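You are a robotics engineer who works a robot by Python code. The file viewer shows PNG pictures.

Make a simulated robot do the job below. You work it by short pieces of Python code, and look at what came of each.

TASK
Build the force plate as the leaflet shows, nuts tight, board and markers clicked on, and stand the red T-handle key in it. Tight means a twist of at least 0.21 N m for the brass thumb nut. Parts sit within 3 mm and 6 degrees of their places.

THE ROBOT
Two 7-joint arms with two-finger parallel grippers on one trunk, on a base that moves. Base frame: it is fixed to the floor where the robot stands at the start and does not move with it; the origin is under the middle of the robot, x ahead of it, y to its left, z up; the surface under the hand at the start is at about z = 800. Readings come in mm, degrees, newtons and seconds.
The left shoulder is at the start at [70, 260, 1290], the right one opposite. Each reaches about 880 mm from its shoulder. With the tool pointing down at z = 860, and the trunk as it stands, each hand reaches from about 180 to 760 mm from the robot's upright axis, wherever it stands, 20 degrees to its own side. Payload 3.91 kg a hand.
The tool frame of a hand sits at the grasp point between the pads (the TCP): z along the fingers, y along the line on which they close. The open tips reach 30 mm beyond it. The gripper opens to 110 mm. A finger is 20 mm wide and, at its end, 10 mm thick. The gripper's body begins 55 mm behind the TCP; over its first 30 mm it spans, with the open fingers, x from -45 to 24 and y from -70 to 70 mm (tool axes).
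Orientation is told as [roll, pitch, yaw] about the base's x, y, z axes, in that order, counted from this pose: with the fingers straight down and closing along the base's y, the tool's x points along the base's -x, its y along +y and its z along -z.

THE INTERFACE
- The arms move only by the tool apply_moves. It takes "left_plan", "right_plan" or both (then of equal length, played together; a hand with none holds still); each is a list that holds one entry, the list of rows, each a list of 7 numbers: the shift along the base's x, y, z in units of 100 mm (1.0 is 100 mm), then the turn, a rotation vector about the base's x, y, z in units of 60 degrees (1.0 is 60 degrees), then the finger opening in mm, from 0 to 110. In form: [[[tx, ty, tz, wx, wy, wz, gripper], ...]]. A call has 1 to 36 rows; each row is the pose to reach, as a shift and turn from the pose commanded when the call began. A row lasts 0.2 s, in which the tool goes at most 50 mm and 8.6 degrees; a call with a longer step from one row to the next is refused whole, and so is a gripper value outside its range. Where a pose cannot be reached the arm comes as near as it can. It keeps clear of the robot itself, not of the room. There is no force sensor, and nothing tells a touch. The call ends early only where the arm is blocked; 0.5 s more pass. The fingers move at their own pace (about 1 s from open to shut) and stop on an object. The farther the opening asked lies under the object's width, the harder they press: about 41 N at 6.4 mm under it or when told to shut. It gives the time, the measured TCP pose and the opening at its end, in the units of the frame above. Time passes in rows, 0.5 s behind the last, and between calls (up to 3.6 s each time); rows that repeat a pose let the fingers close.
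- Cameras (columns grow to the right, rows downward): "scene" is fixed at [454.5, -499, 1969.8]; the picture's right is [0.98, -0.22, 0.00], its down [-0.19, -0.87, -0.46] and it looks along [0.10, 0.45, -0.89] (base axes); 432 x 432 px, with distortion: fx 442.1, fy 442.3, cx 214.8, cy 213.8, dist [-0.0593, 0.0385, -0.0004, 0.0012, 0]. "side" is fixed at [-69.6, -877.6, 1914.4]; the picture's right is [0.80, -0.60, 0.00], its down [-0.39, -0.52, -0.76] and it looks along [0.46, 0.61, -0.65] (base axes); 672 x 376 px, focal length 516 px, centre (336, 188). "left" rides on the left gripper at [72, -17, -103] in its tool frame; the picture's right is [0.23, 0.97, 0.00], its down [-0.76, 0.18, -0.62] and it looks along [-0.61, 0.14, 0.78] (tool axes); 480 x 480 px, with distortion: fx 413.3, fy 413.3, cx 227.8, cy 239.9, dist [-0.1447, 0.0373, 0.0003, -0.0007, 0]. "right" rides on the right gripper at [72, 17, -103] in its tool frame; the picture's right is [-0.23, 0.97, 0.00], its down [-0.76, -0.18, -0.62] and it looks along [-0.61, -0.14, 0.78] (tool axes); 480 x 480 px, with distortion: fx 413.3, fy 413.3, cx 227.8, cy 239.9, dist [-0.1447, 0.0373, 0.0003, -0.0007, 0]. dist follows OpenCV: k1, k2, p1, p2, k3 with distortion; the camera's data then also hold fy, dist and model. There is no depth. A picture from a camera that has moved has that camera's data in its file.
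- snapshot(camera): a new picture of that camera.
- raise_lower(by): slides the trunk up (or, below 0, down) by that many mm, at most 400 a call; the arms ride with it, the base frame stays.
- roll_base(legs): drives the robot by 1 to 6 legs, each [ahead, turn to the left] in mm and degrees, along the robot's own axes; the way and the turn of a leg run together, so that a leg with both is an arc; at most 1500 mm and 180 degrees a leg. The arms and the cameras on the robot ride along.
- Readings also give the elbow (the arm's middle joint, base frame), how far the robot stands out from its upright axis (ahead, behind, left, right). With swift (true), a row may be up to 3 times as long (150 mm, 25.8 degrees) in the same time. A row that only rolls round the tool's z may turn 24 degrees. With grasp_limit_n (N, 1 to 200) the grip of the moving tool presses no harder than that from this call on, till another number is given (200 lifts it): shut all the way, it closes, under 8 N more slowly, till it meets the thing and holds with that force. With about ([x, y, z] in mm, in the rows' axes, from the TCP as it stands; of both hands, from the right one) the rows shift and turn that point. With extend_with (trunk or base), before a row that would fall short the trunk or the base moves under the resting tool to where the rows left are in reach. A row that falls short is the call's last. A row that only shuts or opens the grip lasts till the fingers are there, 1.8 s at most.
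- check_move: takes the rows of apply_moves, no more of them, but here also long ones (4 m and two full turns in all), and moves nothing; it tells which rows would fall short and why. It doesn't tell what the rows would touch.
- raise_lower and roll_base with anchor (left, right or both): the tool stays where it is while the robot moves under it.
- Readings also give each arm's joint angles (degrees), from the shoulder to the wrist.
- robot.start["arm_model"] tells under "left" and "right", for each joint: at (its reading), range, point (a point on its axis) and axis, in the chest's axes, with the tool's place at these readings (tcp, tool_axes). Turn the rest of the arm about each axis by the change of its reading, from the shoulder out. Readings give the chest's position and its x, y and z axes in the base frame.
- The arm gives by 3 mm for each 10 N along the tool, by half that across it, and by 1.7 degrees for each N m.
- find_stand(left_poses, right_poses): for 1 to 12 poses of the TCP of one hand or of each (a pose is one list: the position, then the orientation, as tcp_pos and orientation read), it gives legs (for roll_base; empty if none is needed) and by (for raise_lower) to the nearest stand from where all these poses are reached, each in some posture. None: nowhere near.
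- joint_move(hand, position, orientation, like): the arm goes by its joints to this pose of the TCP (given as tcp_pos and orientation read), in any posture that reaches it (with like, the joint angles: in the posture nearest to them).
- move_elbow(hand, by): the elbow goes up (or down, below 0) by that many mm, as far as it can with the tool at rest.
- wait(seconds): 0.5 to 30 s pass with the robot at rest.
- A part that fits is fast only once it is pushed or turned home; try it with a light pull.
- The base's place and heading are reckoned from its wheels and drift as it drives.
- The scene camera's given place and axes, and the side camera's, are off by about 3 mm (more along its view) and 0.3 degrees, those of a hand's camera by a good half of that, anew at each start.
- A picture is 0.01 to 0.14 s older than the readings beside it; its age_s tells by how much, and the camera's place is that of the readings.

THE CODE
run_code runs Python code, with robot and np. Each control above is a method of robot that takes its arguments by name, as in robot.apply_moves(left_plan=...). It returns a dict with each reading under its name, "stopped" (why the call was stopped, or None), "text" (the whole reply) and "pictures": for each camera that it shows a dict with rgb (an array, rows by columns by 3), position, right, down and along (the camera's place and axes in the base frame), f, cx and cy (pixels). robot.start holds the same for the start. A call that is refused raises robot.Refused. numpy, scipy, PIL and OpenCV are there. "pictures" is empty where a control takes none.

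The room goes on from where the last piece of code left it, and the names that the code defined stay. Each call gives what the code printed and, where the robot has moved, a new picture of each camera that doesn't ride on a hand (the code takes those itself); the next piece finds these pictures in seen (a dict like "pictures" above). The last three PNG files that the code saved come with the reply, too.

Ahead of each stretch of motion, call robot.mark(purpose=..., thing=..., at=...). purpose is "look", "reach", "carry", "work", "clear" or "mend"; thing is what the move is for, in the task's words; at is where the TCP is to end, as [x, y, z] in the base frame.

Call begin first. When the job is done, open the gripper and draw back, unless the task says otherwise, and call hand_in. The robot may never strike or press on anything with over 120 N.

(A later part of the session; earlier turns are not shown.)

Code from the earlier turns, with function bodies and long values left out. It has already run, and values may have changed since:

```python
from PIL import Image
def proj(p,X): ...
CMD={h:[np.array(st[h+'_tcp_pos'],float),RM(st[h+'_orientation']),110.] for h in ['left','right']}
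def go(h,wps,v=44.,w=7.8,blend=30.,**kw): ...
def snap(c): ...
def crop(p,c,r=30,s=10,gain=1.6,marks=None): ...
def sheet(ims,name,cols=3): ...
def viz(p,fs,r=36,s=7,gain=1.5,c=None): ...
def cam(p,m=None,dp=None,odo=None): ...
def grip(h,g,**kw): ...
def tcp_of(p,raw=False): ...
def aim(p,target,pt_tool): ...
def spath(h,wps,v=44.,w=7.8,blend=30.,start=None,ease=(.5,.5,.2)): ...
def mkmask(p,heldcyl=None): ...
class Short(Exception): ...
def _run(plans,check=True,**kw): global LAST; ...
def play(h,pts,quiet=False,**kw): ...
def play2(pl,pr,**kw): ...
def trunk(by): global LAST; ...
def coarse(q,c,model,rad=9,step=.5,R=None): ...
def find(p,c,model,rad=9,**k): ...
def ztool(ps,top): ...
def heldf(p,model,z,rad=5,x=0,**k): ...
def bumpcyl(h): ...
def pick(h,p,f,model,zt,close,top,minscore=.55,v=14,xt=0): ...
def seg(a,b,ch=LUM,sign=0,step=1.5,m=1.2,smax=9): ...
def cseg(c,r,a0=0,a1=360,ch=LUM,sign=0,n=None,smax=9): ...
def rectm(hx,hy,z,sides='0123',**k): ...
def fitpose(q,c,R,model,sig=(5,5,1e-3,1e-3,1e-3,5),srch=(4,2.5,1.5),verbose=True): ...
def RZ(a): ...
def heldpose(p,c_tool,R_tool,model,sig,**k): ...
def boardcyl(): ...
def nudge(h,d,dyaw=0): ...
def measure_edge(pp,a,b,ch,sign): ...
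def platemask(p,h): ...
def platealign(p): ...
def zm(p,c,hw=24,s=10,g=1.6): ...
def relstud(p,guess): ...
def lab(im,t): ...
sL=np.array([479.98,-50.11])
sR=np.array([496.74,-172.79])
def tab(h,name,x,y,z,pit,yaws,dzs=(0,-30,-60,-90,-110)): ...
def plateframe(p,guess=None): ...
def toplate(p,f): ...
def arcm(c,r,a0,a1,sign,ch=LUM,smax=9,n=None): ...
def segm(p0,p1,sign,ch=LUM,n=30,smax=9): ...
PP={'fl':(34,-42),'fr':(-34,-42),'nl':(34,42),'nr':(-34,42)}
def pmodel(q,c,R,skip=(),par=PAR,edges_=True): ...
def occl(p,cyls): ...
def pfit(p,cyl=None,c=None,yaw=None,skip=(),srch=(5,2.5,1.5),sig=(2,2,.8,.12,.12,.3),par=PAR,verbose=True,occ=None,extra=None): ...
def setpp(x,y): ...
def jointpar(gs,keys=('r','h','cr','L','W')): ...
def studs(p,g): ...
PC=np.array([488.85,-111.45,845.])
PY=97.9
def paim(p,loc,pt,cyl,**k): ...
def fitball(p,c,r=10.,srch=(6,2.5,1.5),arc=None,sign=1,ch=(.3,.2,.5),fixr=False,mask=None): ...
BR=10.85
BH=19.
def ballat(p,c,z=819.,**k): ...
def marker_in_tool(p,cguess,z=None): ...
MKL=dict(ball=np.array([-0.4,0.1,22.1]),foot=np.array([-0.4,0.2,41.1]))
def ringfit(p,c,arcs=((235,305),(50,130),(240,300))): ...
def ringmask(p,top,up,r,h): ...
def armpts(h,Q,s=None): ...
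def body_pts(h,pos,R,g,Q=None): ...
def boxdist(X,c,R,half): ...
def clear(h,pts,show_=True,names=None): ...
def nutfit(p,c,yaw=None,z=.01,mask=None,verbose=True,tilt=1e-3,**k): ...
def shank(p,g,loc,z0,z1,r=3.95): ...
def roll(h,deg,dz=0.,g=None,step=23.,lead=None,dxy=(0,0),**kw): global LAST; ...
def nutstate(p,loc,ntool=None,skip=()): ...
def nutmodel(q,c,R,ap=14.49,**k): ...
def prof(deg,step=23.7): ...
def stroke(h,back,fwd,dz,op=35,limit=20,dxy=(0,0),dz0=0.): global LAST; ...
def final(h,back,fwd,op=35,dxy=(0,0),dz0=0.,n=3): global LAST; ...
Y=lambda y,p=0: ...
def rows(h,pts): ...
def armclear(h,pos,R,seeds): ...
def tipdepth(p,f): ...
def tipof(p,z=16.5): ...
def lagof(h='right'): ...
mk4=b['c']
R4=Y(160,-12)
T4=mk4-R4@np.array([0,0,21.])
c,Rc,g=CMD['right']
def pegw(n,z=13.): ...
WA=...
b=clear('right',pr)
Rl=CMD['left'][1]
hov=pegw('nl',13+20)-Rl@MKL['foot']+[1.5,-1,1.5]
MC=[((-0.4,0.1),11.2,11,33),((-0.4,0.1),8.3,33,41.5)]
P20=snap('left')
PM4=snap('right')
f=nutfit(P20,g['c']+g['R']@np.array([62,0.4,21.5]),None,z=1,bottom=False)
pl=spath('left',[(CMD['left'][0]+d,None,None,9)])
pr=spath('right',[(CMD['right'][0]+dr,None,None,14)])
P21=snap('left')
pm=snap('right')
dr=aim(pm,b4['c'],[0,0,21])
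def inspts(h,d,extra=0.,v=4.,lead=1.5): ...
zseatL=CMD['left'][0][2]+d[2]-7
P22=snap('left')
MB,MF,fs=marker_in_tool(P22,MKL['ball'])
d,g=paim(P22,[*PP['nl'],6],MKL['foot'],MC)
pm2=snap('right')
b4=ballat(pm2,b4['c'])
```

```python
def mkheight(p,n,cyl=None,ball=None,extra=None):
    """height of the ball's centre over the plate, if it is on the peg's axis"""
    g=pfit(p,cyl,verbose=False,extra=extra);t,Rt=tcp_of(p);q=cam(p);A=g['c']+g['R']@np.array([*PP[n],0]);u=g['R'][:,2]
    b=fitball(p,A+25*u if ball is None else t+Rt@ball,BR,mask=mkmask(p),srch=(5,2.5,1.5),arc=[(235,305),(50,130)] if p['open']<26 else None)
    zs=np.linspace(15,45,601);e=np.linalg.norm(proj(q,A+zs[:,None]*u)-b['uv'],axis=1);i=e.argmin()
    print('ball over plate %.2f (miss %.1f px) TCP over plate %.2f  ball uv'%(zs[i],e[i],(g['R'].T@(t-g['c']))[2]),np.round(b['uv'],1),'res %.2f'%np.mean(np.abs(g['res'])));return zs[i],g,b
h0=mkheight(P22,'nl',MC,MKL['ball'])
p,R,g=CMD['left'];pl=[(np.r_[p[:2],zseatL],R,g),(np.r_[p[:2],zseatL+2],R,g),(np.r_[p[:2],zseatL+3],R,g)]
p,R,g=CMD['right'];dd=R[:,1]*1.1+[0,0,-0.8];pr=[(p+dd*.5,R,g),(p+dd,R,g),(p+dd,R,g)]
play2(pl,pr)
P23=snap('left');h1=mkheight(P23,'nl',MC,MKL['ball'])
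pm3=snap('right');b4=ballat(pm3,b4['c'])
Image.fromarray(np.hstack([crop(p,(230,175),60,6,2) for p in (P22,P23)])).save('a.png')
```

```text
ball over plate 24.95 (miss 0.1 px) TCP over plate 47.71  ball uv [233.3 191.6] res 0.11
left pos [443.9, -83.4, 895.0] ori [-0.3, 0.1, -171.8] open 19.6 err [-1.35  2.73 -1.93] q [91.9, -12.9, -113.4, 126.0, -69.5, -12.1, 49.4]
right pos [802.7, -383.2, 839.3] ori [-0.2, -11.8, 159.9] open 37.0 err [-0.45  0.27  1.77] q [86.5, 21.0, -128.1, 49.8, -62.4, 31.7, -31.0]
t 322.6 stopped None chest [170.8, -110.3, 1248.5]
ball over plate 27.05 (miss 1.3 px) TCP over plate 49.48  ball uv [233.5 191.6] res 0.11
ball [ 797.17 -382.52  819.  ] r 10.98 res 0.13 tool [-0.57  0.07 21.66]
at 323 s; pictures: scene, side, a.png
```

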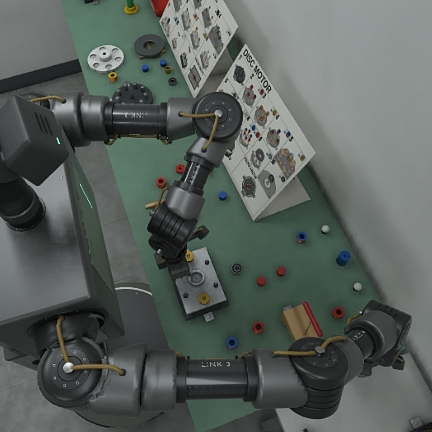

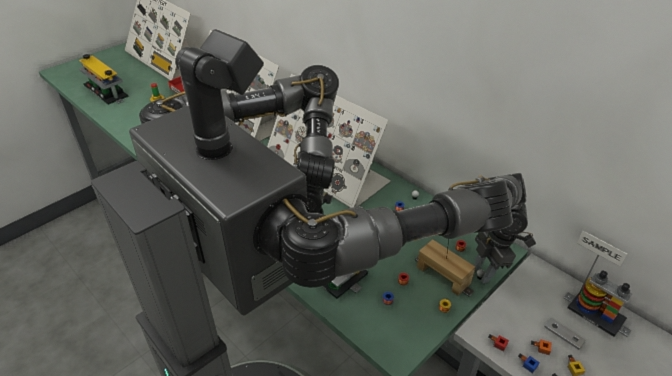

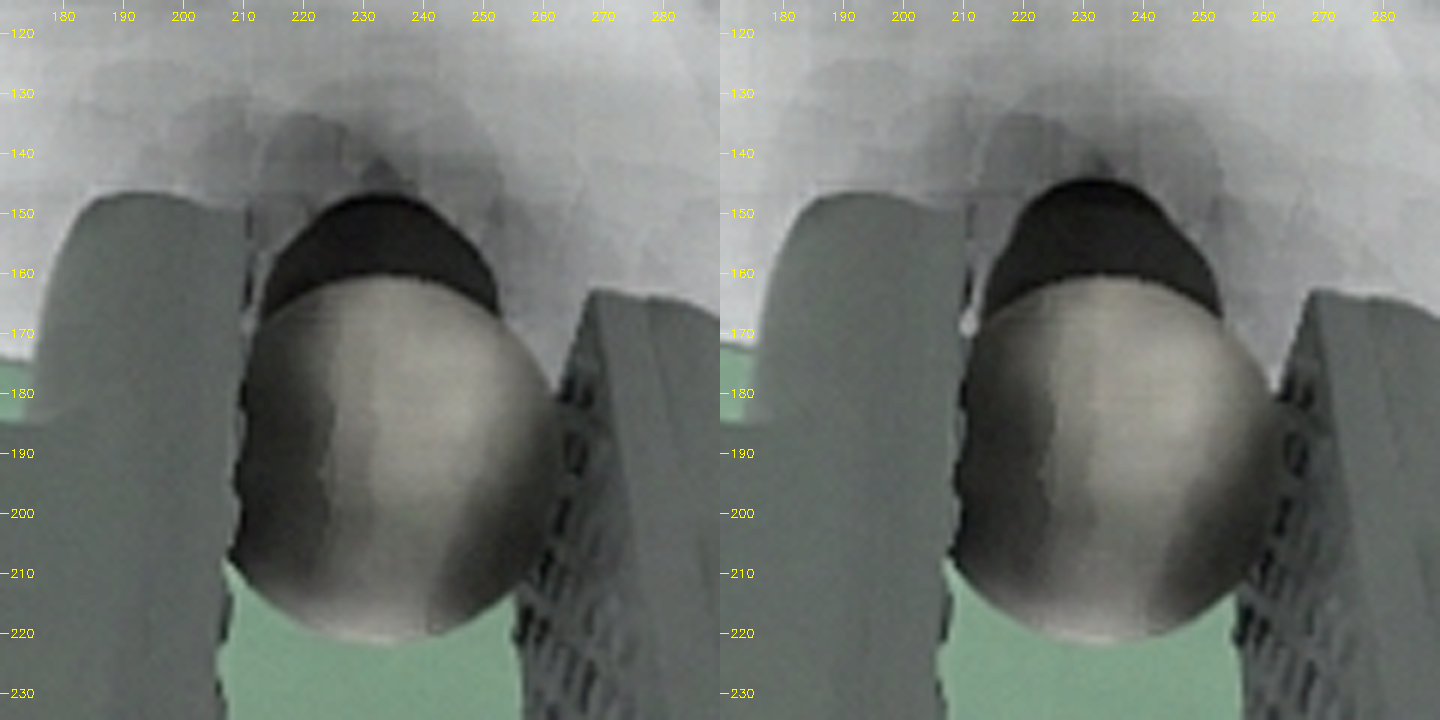

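```python
robot.mark(purpose="mend",thing="marker",at=[443,-83,902])
p,R,g=CMD['left'];pl=[(np.r_[p[:2],zseatL+k],R,g) for k in(7,11,12,12)]
p,R,g=CMD['right'];pr=[(p,R,14)]*4
play2(pl,pr)
P24=snap('left');MB,MF,fs=marker_in_tool(P24,MKL['ball']);MKL['foot']=np.array([-0.75,0.17,41.6]);d,g=paim(P24,[*PP['nl'],13],MKL['foot'],MC)
pm4=snap('right');MB4,MF4,fs4=marker_in_tool(pm4,[-0.3,0,21.6],z=819.)
sheet([viz(P24,[g]+fs,60,8,1.8,c=(230,175)),viz(pm4,fs4,60,8,1.3,c=(230,170))],'a.png',2)
```

```text
left pos [442.6, -83.7, 904.3] ori [0.0, 0.0, -171.7] open 19.6 err [-2.65  2.43 -1.63] q [93.2, -12.7, -112.0, 127.2, -69.8, -10.9, 50.5]
right pos [802.9, -383.2, 839.1] ori [-0.2, -11.8, 159.9] open 20.3 err [-0.25  0.27  1.57] q [86.5, 21.0, -128.1, 49.8, -62.4, 31.7, -31.0]
t 323.6 stopped None chest [171.0, -110.6, 1248.6]
ball tool [-0.4  0.1 22.1] by radius [ 0.17 -0.05 21.14] foot tool [ 0.29 -1.05 41.1 ] lean mm [0.56 1.21 0.  ] [(0.07, 0.59)]
pose [ 488.11 -110.97  844.92] yaw 97.78 x [ 0.57  0.67 -0.08  0.    0.   -0.12] res [-0.2, -0.01, 0.05, -0.09, 0.07, 0.0, 0.04, 0.24, -0.07]
to go [ 0.75  0.77 -5.29] tilt [0.12 0.1 ]
ball tool [-0.71  0.11 21.6 ] by radius [ 0.4   0.36 19.67] foot tool [ 3.11  0.17 40.21] lean mm [-0.01  0.06  0.  ] [(-0.01, 0.1)]
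at 324 s; pictures: scene, side, a.png
```

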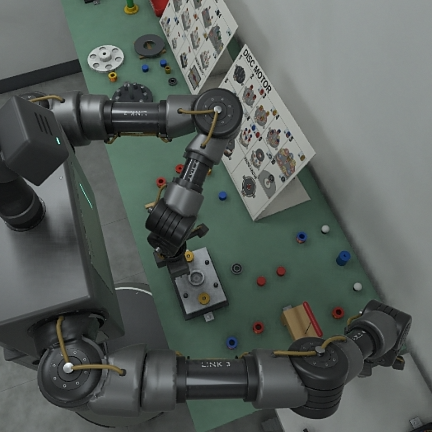

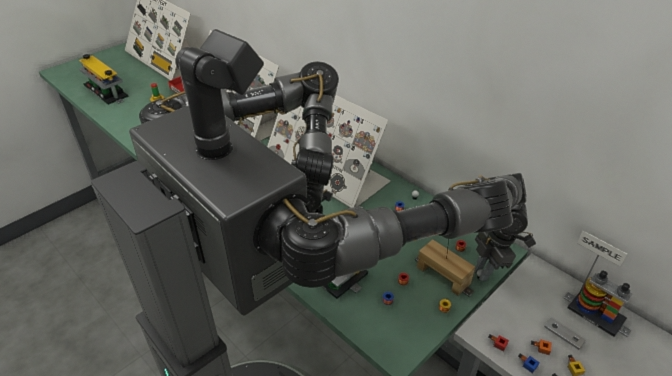

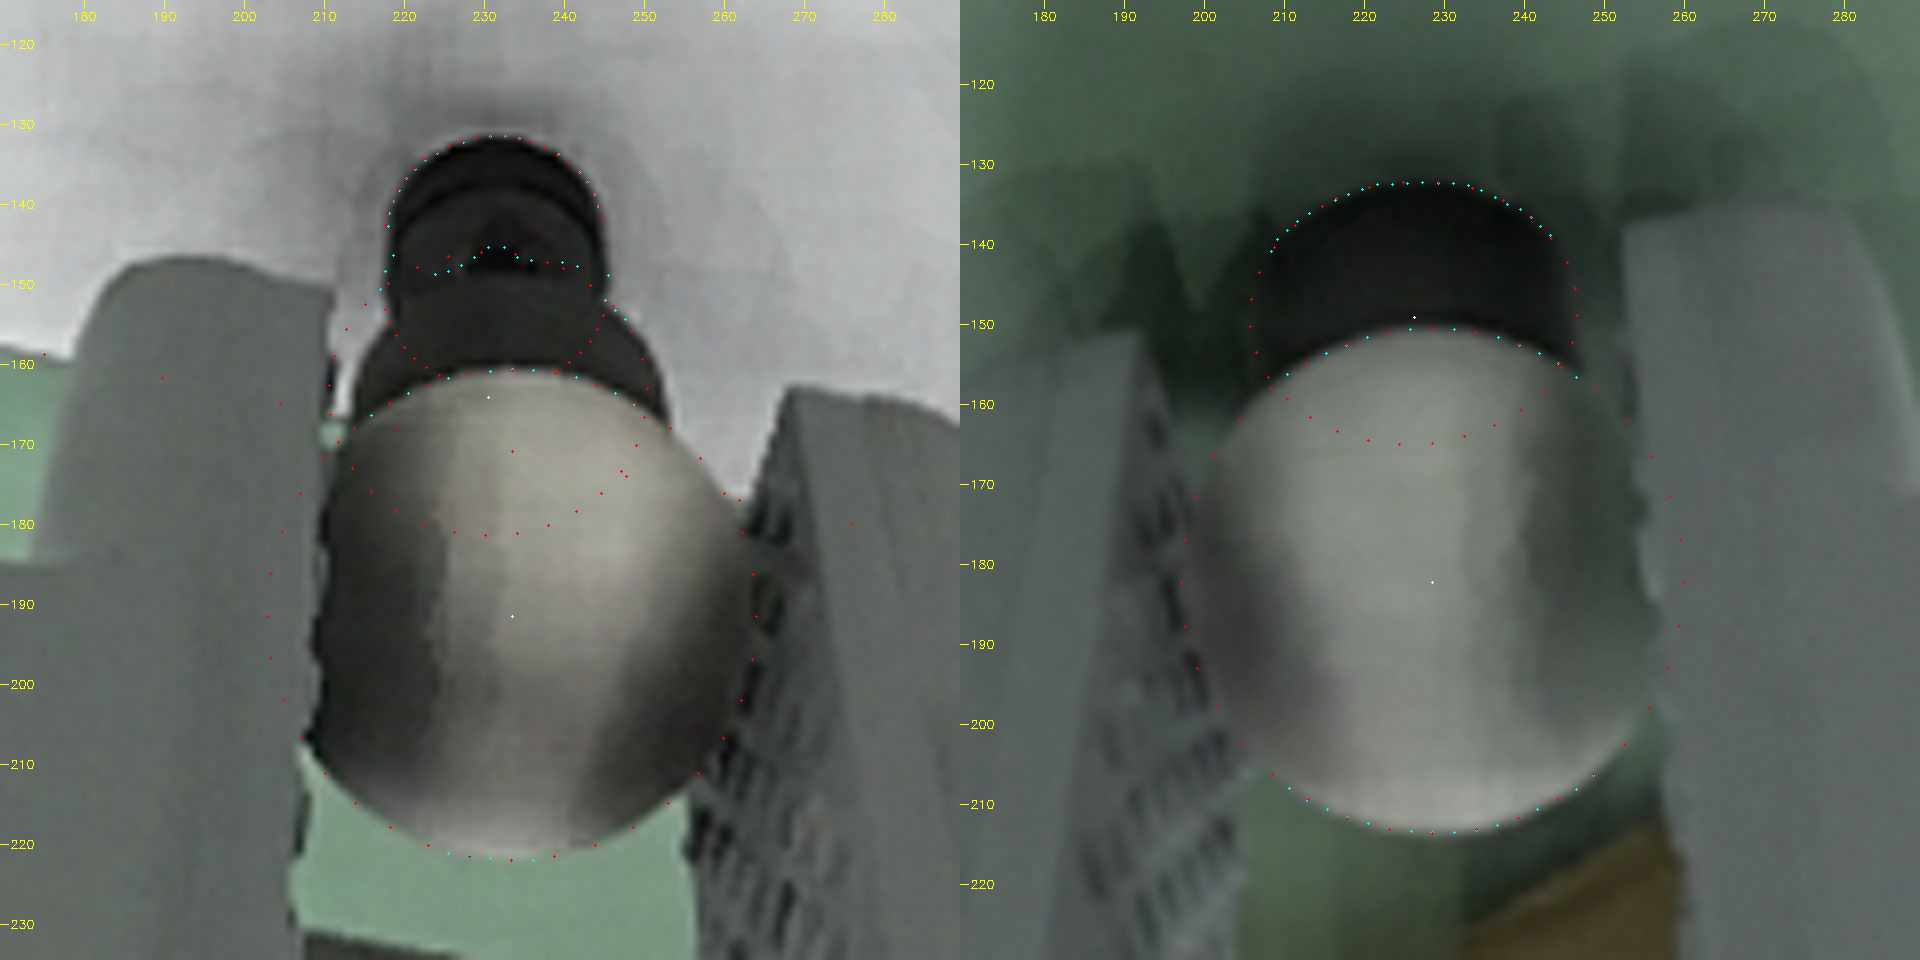

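```python
MKR=dict(ball=np.array([-0.5,0.1,21.3]));t,Rt=tcp_of(pm4);MKR['up']=Rt.T@np.array([0,0,1.]);MKR['foot']=MKR['ball']-BH*MKR['up'];print(MKR)
robot.mark(purpose="work",thing="marker",at=[443,-83,892])
p,R,g=CMD['left'];xy=p[:2]+[0.4,0.45]
play('left',[(np.r_[xy,zseatL+k],R,g) for k in(9,6.5,3.5,1,0)])
P25=snap('left');h=mkheight(P25,'nl',MC,MKL['ball']);d,g_=paim(P25,[*PP['nl'],6],MKL['foot'],MC)
if h[0]<29:
    play('left',[(np.r_[xy,zseatL+k],R,g) for k in(-3.5,-7,-10)])
    P26=snap('left');h=mkheight(P26,'nl',MC,MKL['ball'])
    Image.fromarray(np.hstack([crop(p,(230,175),60,6,2) for p in (P25,P26)])).save('a.png')
```

```text
{'ball': array([-0.5,  0.1, 21.3]), 'up': array([-0.2 , -0.01, -0.98]), 'foot': array([ 3.34,  0.22, 39.91])}
left pos [443.2, -84.9, 893.5] ori [-0.1, 0.1, -171.7] open 19.6 err [-2.45  0.78 -0.43] q [91.6, -12.7, -113.5, 125.9, -69.6, -12.4, 49.2]
t 325.0 stopped None chest [170.9, -110.6, 1248.6]
ball over plate 25.40 (miss 0.8 px) TCP over plate 48.11  ball uv [233.5 191.6] res 0.13
pose [ 487.23 -111.48  843.38] yaw 97.81 x [ 0.2   1.61 -1.62  0.01 -0.02 -0.09] res [0.2, 0.07, -0.13, 0.07, -0.0, 0.12, 0.18, -0.27]
to go [-0.16  0.18 -0.51] tilt [-0.12  0.05]
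left pos [443.1, -84.7, 893.1] ori [0.0, 0.2, -171.8] open 19.6 err [-2.55  0.98  9.17] q [91.3, -12.5, -113.6, 125.8, -69.6, -12.7, 48.9]
t 325.9 stopped None chest [168.8, -110.3, 1248.7]
ball over plate 24.75 (miss 0.0 px) TCP over plate 47.51  ball uv [233.4 191.6] res 0.14
at 326 s; pictures: scene, side, a.png
```

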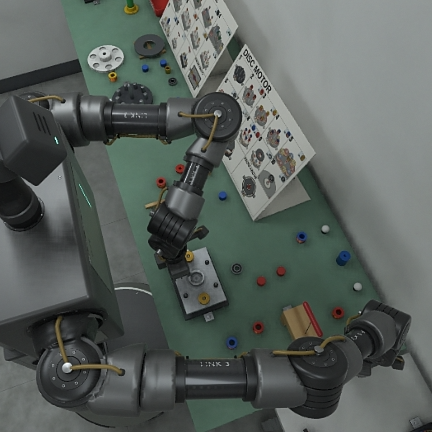

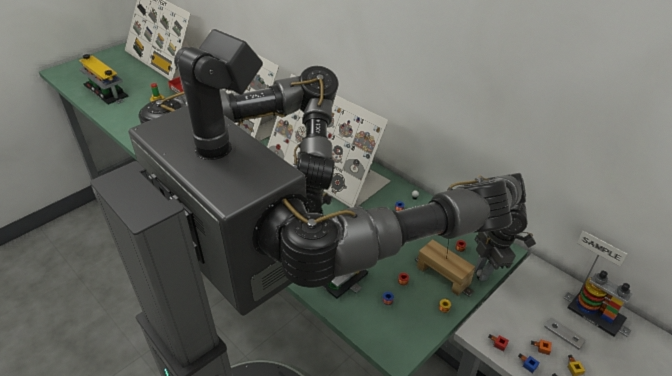

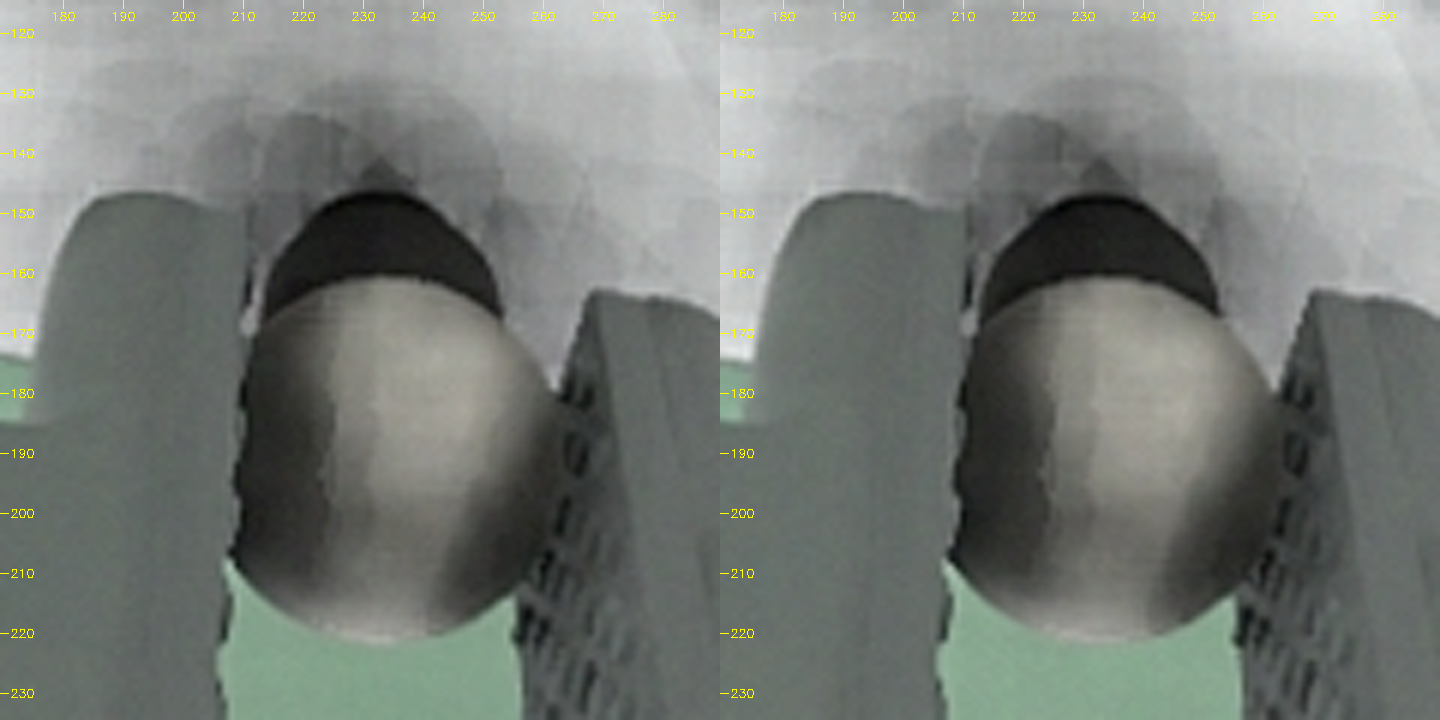

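```python
p,R,g=CMD['left'];xy=p[:2]
play('left',[(np.r_[xy,zseatL-4],R,g),(np.r_[xy,zseatL-.5],R,g),(np.r_[xy,zseatL-.5],R,26)])
P27=snap('left');h=mkheight(P27,'nl',MC,MKL['ball'])
grip('left',0,grasp_limit_n=1)
P28=snap('left');h=mkheight(P28,'nl',MC,MKL['ball'])
play('left',[(np.r_[xy,zseatL+1],R,0),(np.r_[xy,zseatL+2.2],R,0)])
P29=snap('left');h=mkheight(P29,'nl',MC,MKL['ball'])
Image.fromarray(np.hstack([crop(p,(230,175),60,5,2) for p in (P27,P28,P29)])).save('a.png')
```

```text
left pos [443.9, -81.6, 892.9] ori [0.1, 0.1, -171.8] open 25.7 err [-1.75  4.08 -0.53] q [91.4, -12.4, -113.5, 126.1, -69.6, -12.7, 49.1]
t 326.7 stopped None chest [170.5, -110.3, 1247.1]
ball over plate 24.85 (miss 0.1 px) TCP over plate 47.55  ball uv [234.9 193.9] res 0.11
left pos [443.8, -82.4, 893.1] ori [0.1, 0.1, -171.8] open 21.8 err [-1.85  3.28 -0.33] q [91.4, -12.4, -113.5, 126.1, -69.6, -12.7, 49.0]
t 327.3 stopped None chest [170.4, -110.5, 1247.3]
ball over plate 24.85 (miss 0.0 px) TCP over plate 47.76  ball uv [233.4 192.9] res 0.15
left pos [444.0, -82.7, 893.3] ori [0.1, 0.1, -171.7] open 22.1 err [-1.65  2.98 -2.83] q [91.5, -12.4, -113.4, 126.2, -69.6, -12.7, 49.2]
t 328.9 stopped None chest [170.5, -110.5, 1247.3]
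ball over plate 24.80 (miss 0.0 px) TCP over plate 48.41  ball uv [233.9 191.8] res 0.13
at 329 s; pictures: scene, side, a.png
```

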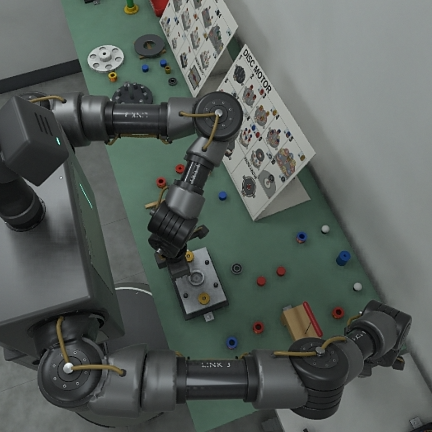

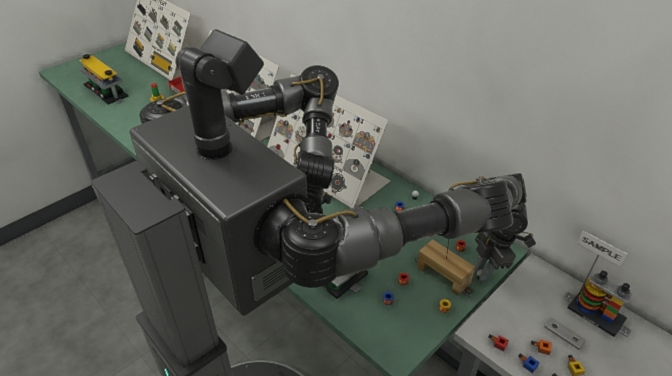

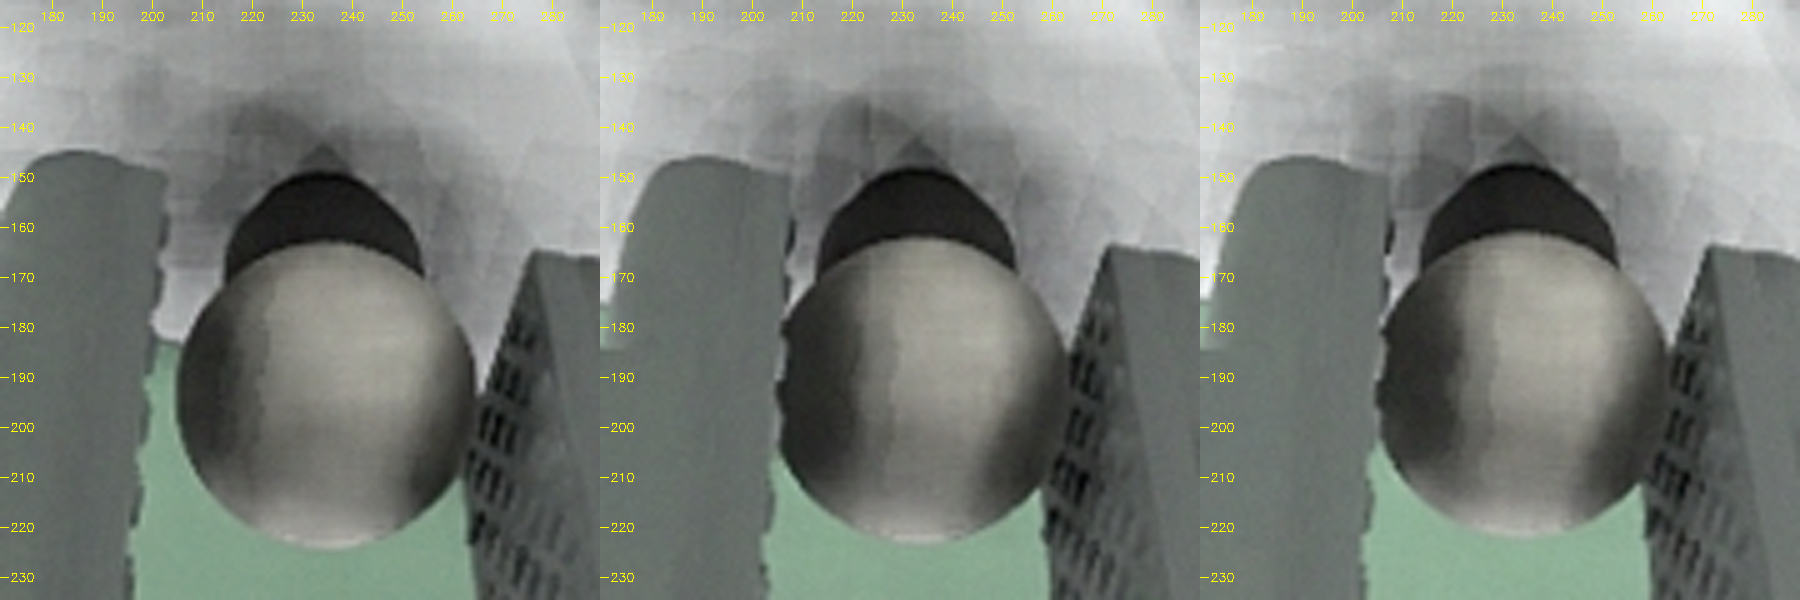

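```python
cl,Rl,gl=CMD['left'];LPARK=(np.array([530,100,955.]),Y(-103,-45))
pl=spath('left',[(cl+[0,0,42],None,None,24),([478,20,948],Y(-140,-20),90),(LPARK[0],LPARK[1],None)],start=(cl,Rl,32),w=8.3)
c,Rc,g=CMD['right'];Rq=Y(160,-11.8);hov=pegw('nr',13+20)-Rq@MKR['foot']+[1,0,-1]
W=[(c+[3,-4,52],None,None,22),([790,-470,925],Y(160,-11.8),None),([672,-484,935],Y(138,-11.8),None),([555,-365,942],Y(122,-11.8),None),([485,-215,942],Y(148,-11.8),None),(hov+[1,-1,18],Rq,None,30),(hov,None,None,14)]
pr=spath('right',W,w=8.3);b=clear('right',pr);print(len(pl),len(pr));clear('left',pl,names=['tent'])
assert b['key'][0]>30
robot.mark(purpose="clear",thing="marker",at=[443,-83,935])
grip('left',32,grasp_limit_n=200)
robot.mark(purpose="carry",thing="marker",at=[456,-152,891])
play2(pl,pr)
OCC=[(*sL,15.3,853,866.8),(*sR,15.3,853,866.8),(*sL,11.3,845,853),(*sR,11.3,845,853)]
def mkocc(n): 
    X=pegw(n);return [(X[0],X[1],8.3,851,864),(X[0],X[1],11,862,879)]
OCC+=mkocc('nl')
def mkmask2(p,M): return ringmask(p,M['ball']+11*M['up'],M['up'],11.2,20)|ringmask(p,M['ball'],M['up'],8.2,19)
P30=snap('right');em=mkmask2(P30,MKR);MB,MF,fs=marker_in_tool(P30,MKR['ball']);d,g=paim(P30,[*PP['nr'],13],MKR['foot'],None,extra=em)
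LV=snap('left')
Image.fromarray(viz(P30,[g]+fs,240,2,1.2,c=(240,240))).save('a.png')
Image.fromarray(crop(LV,(240,240),240,2,1.4)).save('b.png')
```

```text
20 rows {'key': (43, 'body', 5), 'holder': (23, 'fing', 0), 'wall': (63, 'cam', 1), 'tent': (230, 'cam', 19)} end q [  91.    8. -109.  133.  -65.   -6.   57.]
14 20
14 rows {'tent': (148, 'body', 13)} end q [  85.   54. -105.  123.  -41.   17.   50.]
left pos [443.4, -82.2, 892.7] ori [0.2, 0.1, -171.6] open 32.1 err [-2.25  3.48 -3.43] q [91.5, -12.4, -113.4, 126.4, -69.7, -12.8, 49.5]
t 330.3 stopped None chest [170.3, -110.2, 1247.3]
left pos [527.7, 104.5, 950.9] ori [-0.4, -45.1, -102.9] open 90.2 err [-2.3  4.5 -4.1] q [83.1, 54.6, -104.8, 122.0, -41.5, 17.0, 48.8]
right pos [457.7, -151.8, 917.1] ori [-0.1, -11.7, 159.8] open 19.5 err [0.18 0.66 0.35] q [88.6, 8.3, -108.0, 133.0, -67.3, -7.2, 57.0]
t 335.2 stopped None chest [170.9, -110.8, 1253.8]
ball tool [-0.55  0.15 21.31] by radius [ 0.73  0.44 19.09] foot tool [ 3.13  0.23 39.95] lean mm [-0.14  0.08  0.  ] [(0.05, 0.08)]
pose [ 489.37 -110.89  846.19] yaw 97.83 x [ 0.48 -0.59  1.19  0.01  0.   -0.07] res [-0.07, -0.18, -0.2, -0.28, 0.01, -0.04, 0.13]
to go [ -1.35  -0.41 -19.9 ] tilt [ -0.34 -11.64]
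at 335 s; pictures: scene, side, a.png, b.png
```

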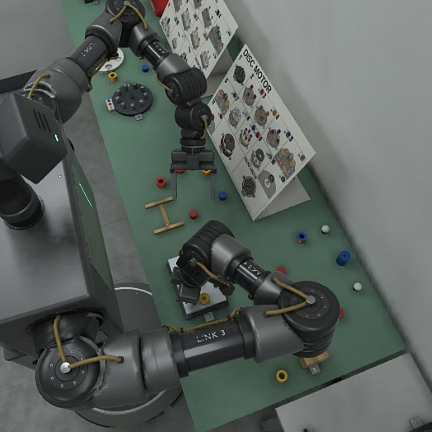

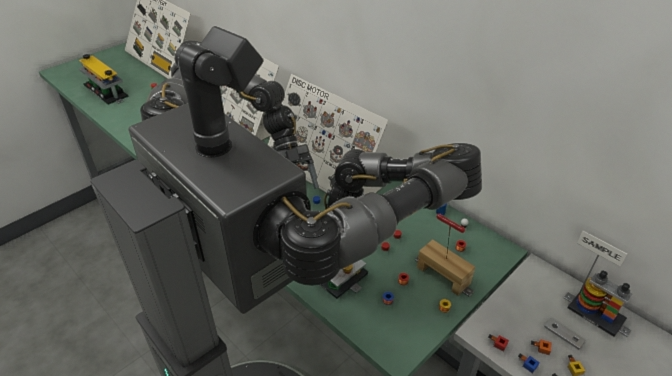

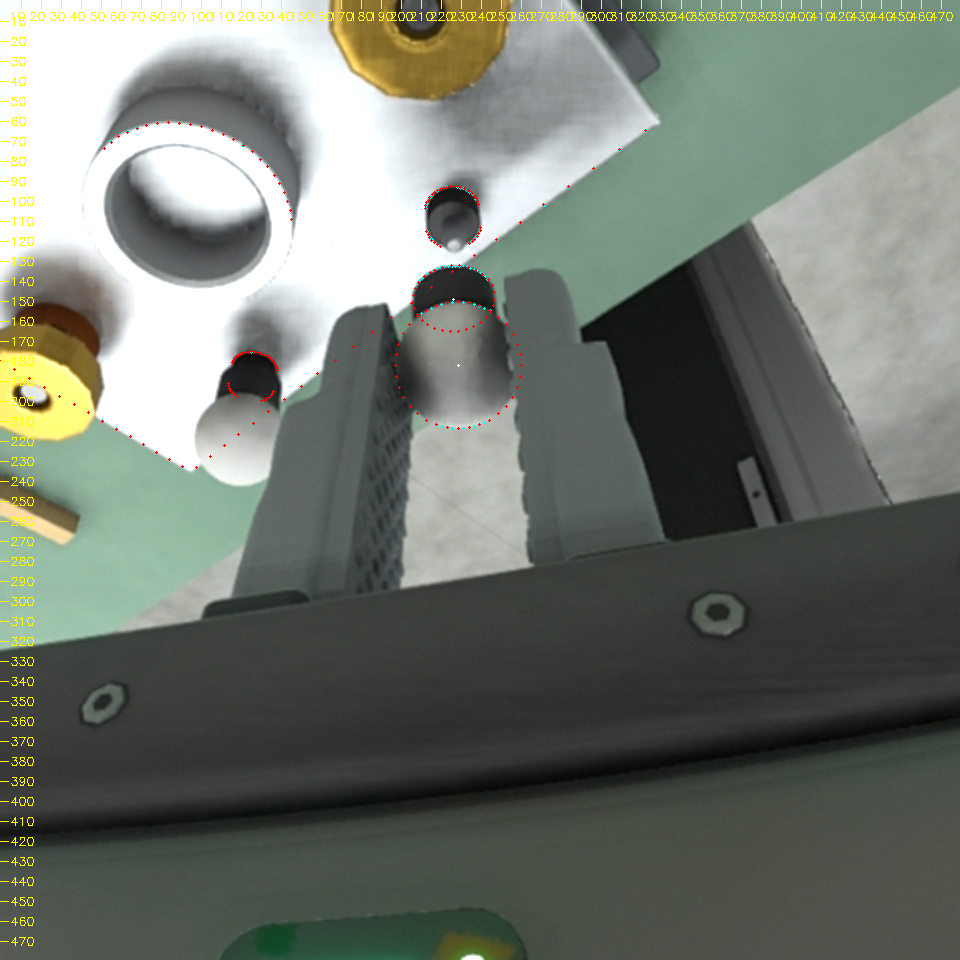

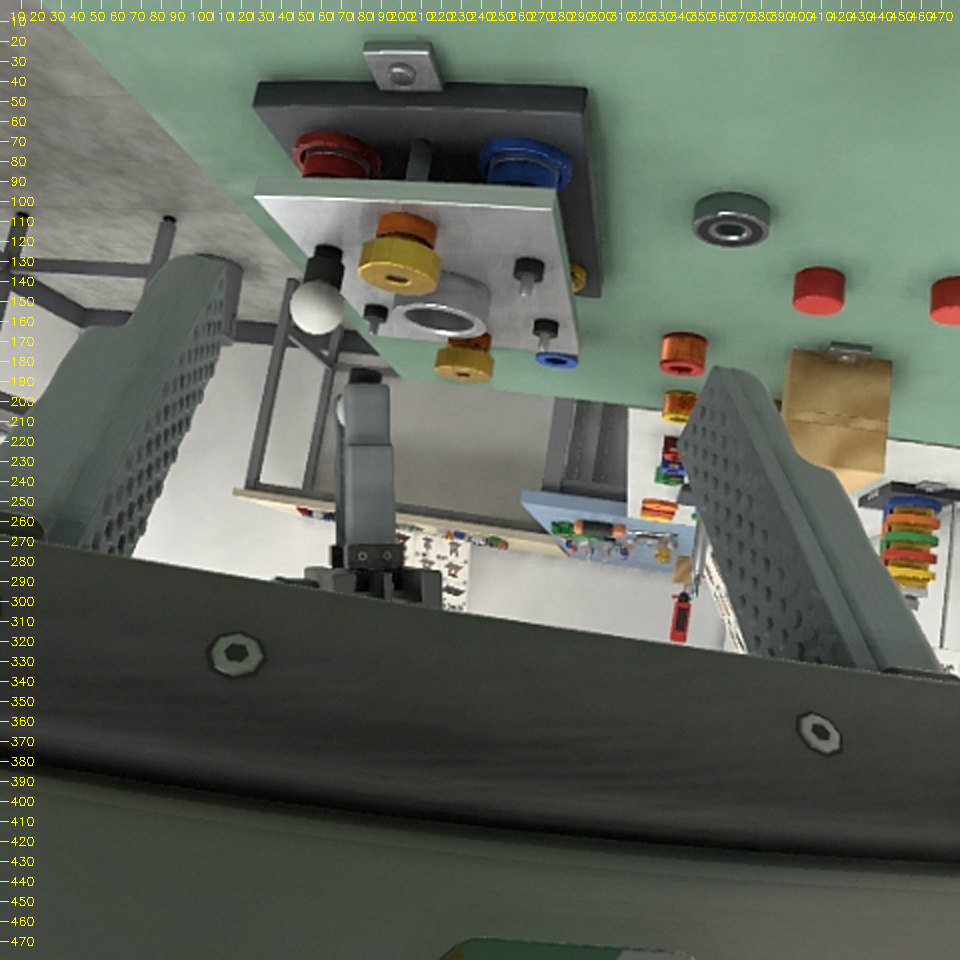

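```python
def mk_press(p,n,M,h='right',press=9.):
    em=mkmask2(p,M)
    d,g=paim(p,[*PP[n],13+2.5],M['foot'],None,extra=em,verbose=False)
    go(h,[(CMD[h][0]+d,None,None,9)])
    p1=snap(h);d,g=paim(p1,[*PP[n],13],M['foot'],None,extra=em)
    ims=[viz(p1,g,120,4,1.3,c=(230,170))]
    if not(np.linalg.norm(d[:2])<2.0 and d[2]<-0.5): sheet(ims,'a.png',1);print('NOT INSERTED');return p1,d,None
    zs=CMD[h][0][2]+d[2]-7
    robot.mark(purpose="work",thing="marker",at=[float(x) for x in np.round(np.r_[CMD[h][0][:2],zs])])
    play(h,inspts(h,d+[0,0,-7],press,v=3.4,lead=1.0))
    p2=snap(h);z,g,b=mkheight(p2,n,None,M['ball'],extra=em);ims.append(viz(p2,[g,b],120,4,1.3,c=(230,170)));sheet(ims,'a.png',2)
    return p2,z,zs
def mk_test(n,M,zs,h='right',up=2.6):
    p,R,g=CMD[h];xy=p[:2];em=mkmask2(snap(h),M)
    play(h,[(np.r_[xy,zs-4],R,g),(np.r_[xy,zs-.5],R,g),(np.r_[xy,zs-.5],R,26)],quiet=True)
    pa=snap(h);a=mkheight(pa,n,None,M['ball'],extra=em)
    grip(h,0,grasp_limit_n=1)
    pb=snap(h);b=mkheight(pb,n,None,M['ball'],extra=em)
    play(h,[(np.r_[xy,zs+up*.45],R,0),(np.r_[xy,zs+up],R,0)])
    pc=snap(h);c=mkheight(pc,n,None,M['ball'],extra=em)
    Image.fromarray(np.hstack([crop(p,(230,170),60,5,1.5) for p in (pa,pb,pc)])).save('b.png');return a[0],b[0],c[0]
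MKR['ball']=np.array([-0.3,0.17,20.9]);MKR['foot']=np.array([3.35,0.25,39.55])
p,z,zs=mk_press(P30,'nr',MKR)
```

```text
to go [ -1.41  -0.35 -17.75] tilt [ -0.34 -11.64]
right pos [454.9, -153.6, 898.7] ori [-0.1, -11.8, 159.8] open 19.5 err [-1.21 -0.78 -0.3 ] q [86.0, 8.2, -109.6, 131.6, -67.2, -9.9, 55.3]
t 336.4 stopped None chest [170.9, -110.7, 1253.8]
pose [ 490.58 -110.55  845.77] yaw 97.90 x [ 0.65 -1.84  0.77  0.    0.01  0.  ] res [-0.02, -0.07, 0.02, 0.03, -0.1]
to go [ 1.39  1.14 -1.69] tilt [ -0.32 -11.65]
right pos [456.4, -152.0, 890.3] ori [0.0, -11.7, 159.9] open 19.5 err [-1.09 -0.33  8.99] q [84.8, 8.5, -110.1, 129.9, -67.0, -10.5, 53.2]
t 337.8 stopped None chest [167.9, -109.2, 1254.0]
ball over plate 24.80 (miss 0.1 px) TCP over plate 45.99  ball uv [228.7 182.3] res 0.06
at 338 s; pictures: scene, side, a.png
```

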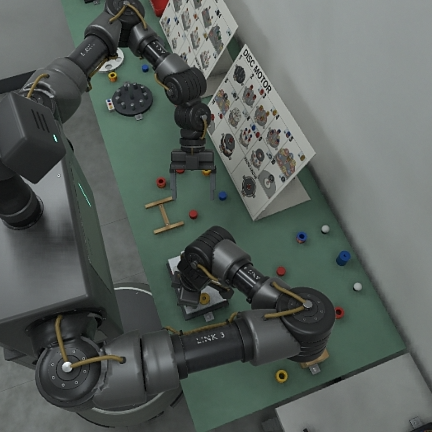

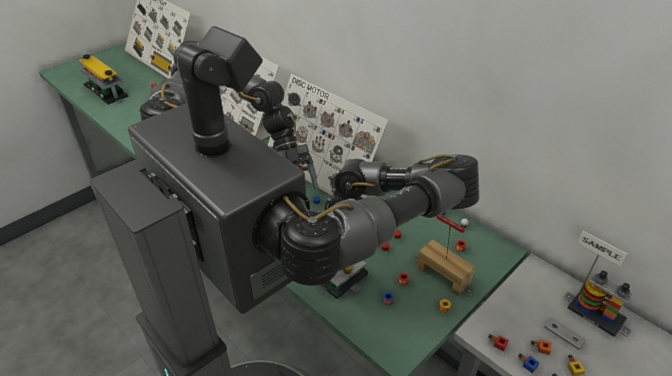

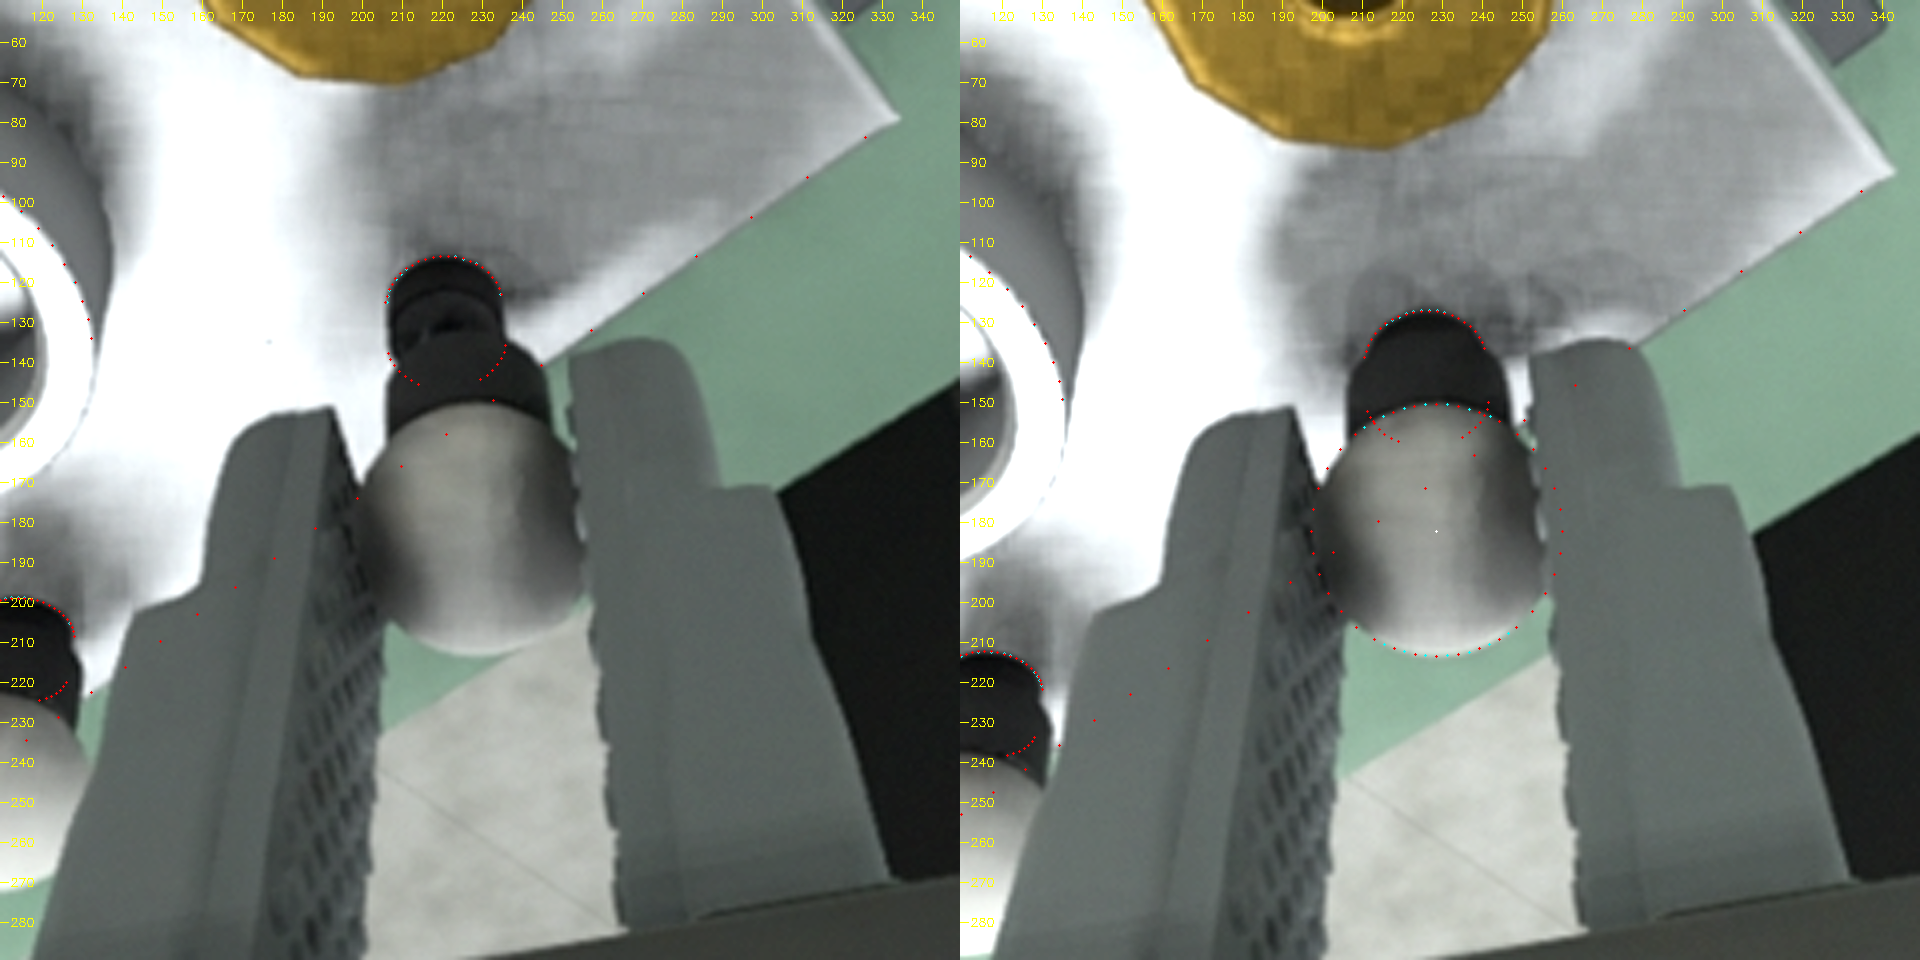

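```python
print(mk_test('nr',MKR,zs,up=3.0))
```

```text
ball over plate 24.85 (miss 0.1 px) TCP over plate 46.12  ball uv [229.6 182.1] res 0.05
right pos [456.6, -152.1, 890.3] ori [0.0, -11.7, 159.9] open 21.3 err [-0.89 -0.43  0.49] q [84.8, 8.5, -110.0, 130.2, -67.2, -10.4, 53.5]
t 340.7 stopped None chest [171.1, -108.8, 1253.5]
ball over plate 24.85 (miss 0.1 px) TCP over plate 46.12  ball uv [228.8 182.6] res 0.06
right pos [456.9, -153.1, 894.0] ori [0.0, -11.7, 159.8] open 21.4 err [-0.59 -1.43  0.69] q [85.2, 8.4, -109.7, 130.8, -67.3, -10.2, 54.3]
t 342.0 stopped None chest [171.4, -108.6, 1253.5]
ball over plate 27.20 (miss 1.8 px) TCP over plate 49.52  ball uv [228.1 179.3] res 0.10
(np.float64(24.85), np.float64(24.85), np.float64(27.200000000000003))
at 342 s; pictures: scene, side, b.png
```

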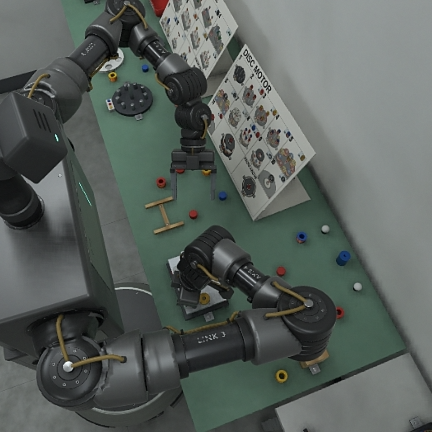

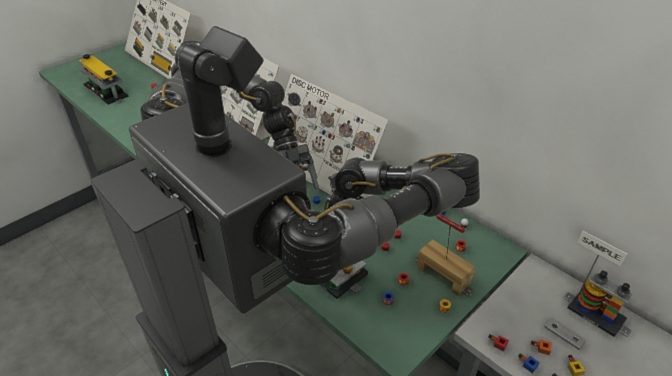

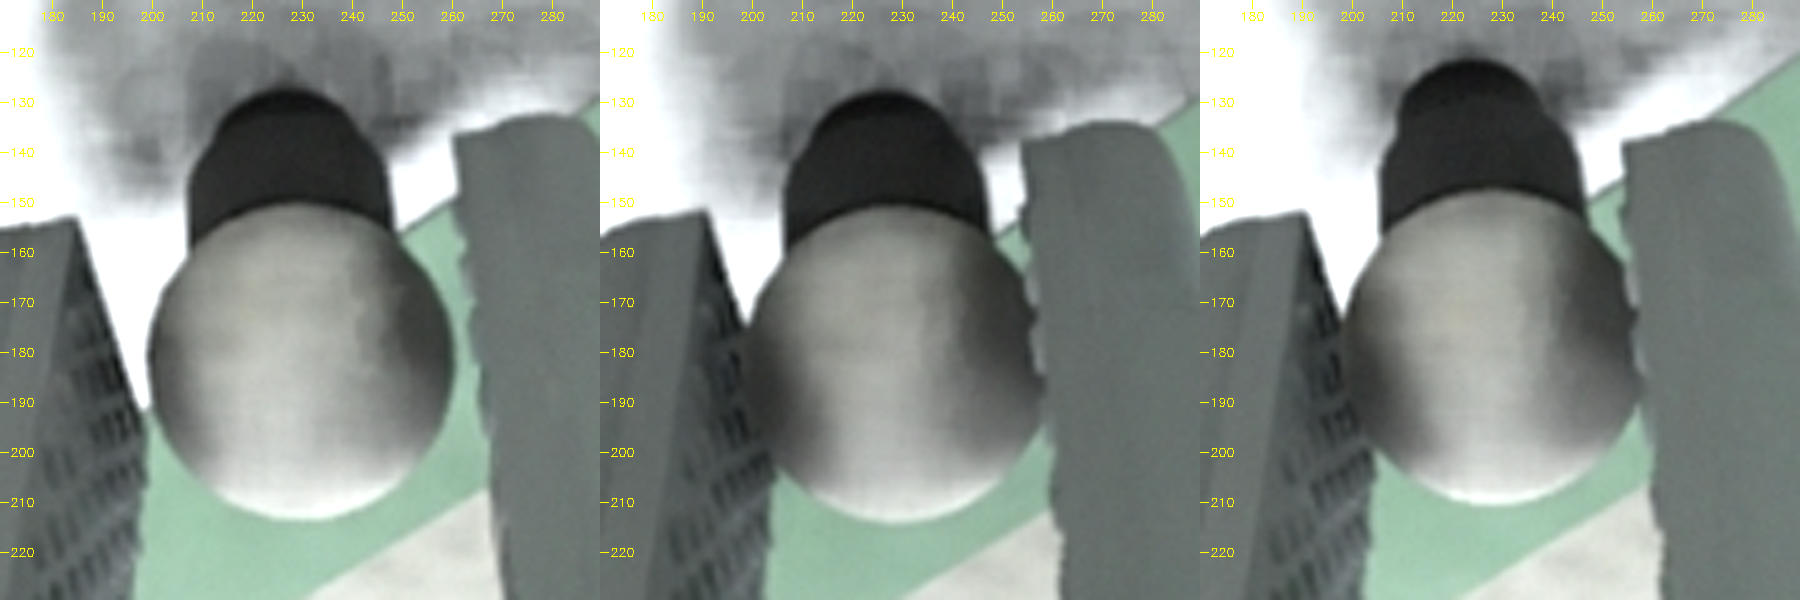

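```python
robot.mark(purpose="mend",thing="marker",at=[456,-152,901])
p,R,g=CMD['right']
play('right',[(p,R,14),(p+[0,0,4],R,14),(p+[0,0,9],R,14),(p+[0,0,10],R,14)],grasp_limit_n=200)
P31=snap('right');MB,MF,fs=marker_in_tool(P31,MKR['ball']+[0,0,1.0])
Image.fromarray(np.hstack([viz(P31,fs,60,6,2.2,c=(228,165)),crop(P31,(228,165),60,6,2.2)])).save('a.png')
LV=snap('left');Image.fromarray(crop(LV,(190,185),45,8,1.6)).save('b.png')
```

```text
right pos [457.1, -151.1, 904.5] ori [0.1, -11.7, 159.8] open 19.9 err [-0.39  0.57  1.19] q [86.5, 8.4, -108.8, 131.7, -67.6, -8.9, 55.4]
t 343.3 stopped None chest [171.1, -108.6, 1253.5]
ball tool [ 0.42  0.26 21.75] by radius [ 0.77  0.34 21.14] foot tool [ 4.24  0.24 40.36] lean mm [0.01 0.12 0.  ] [(-0.03, 0.09)]
at 343 s; pictures: scene, side, a.png, b.png
```

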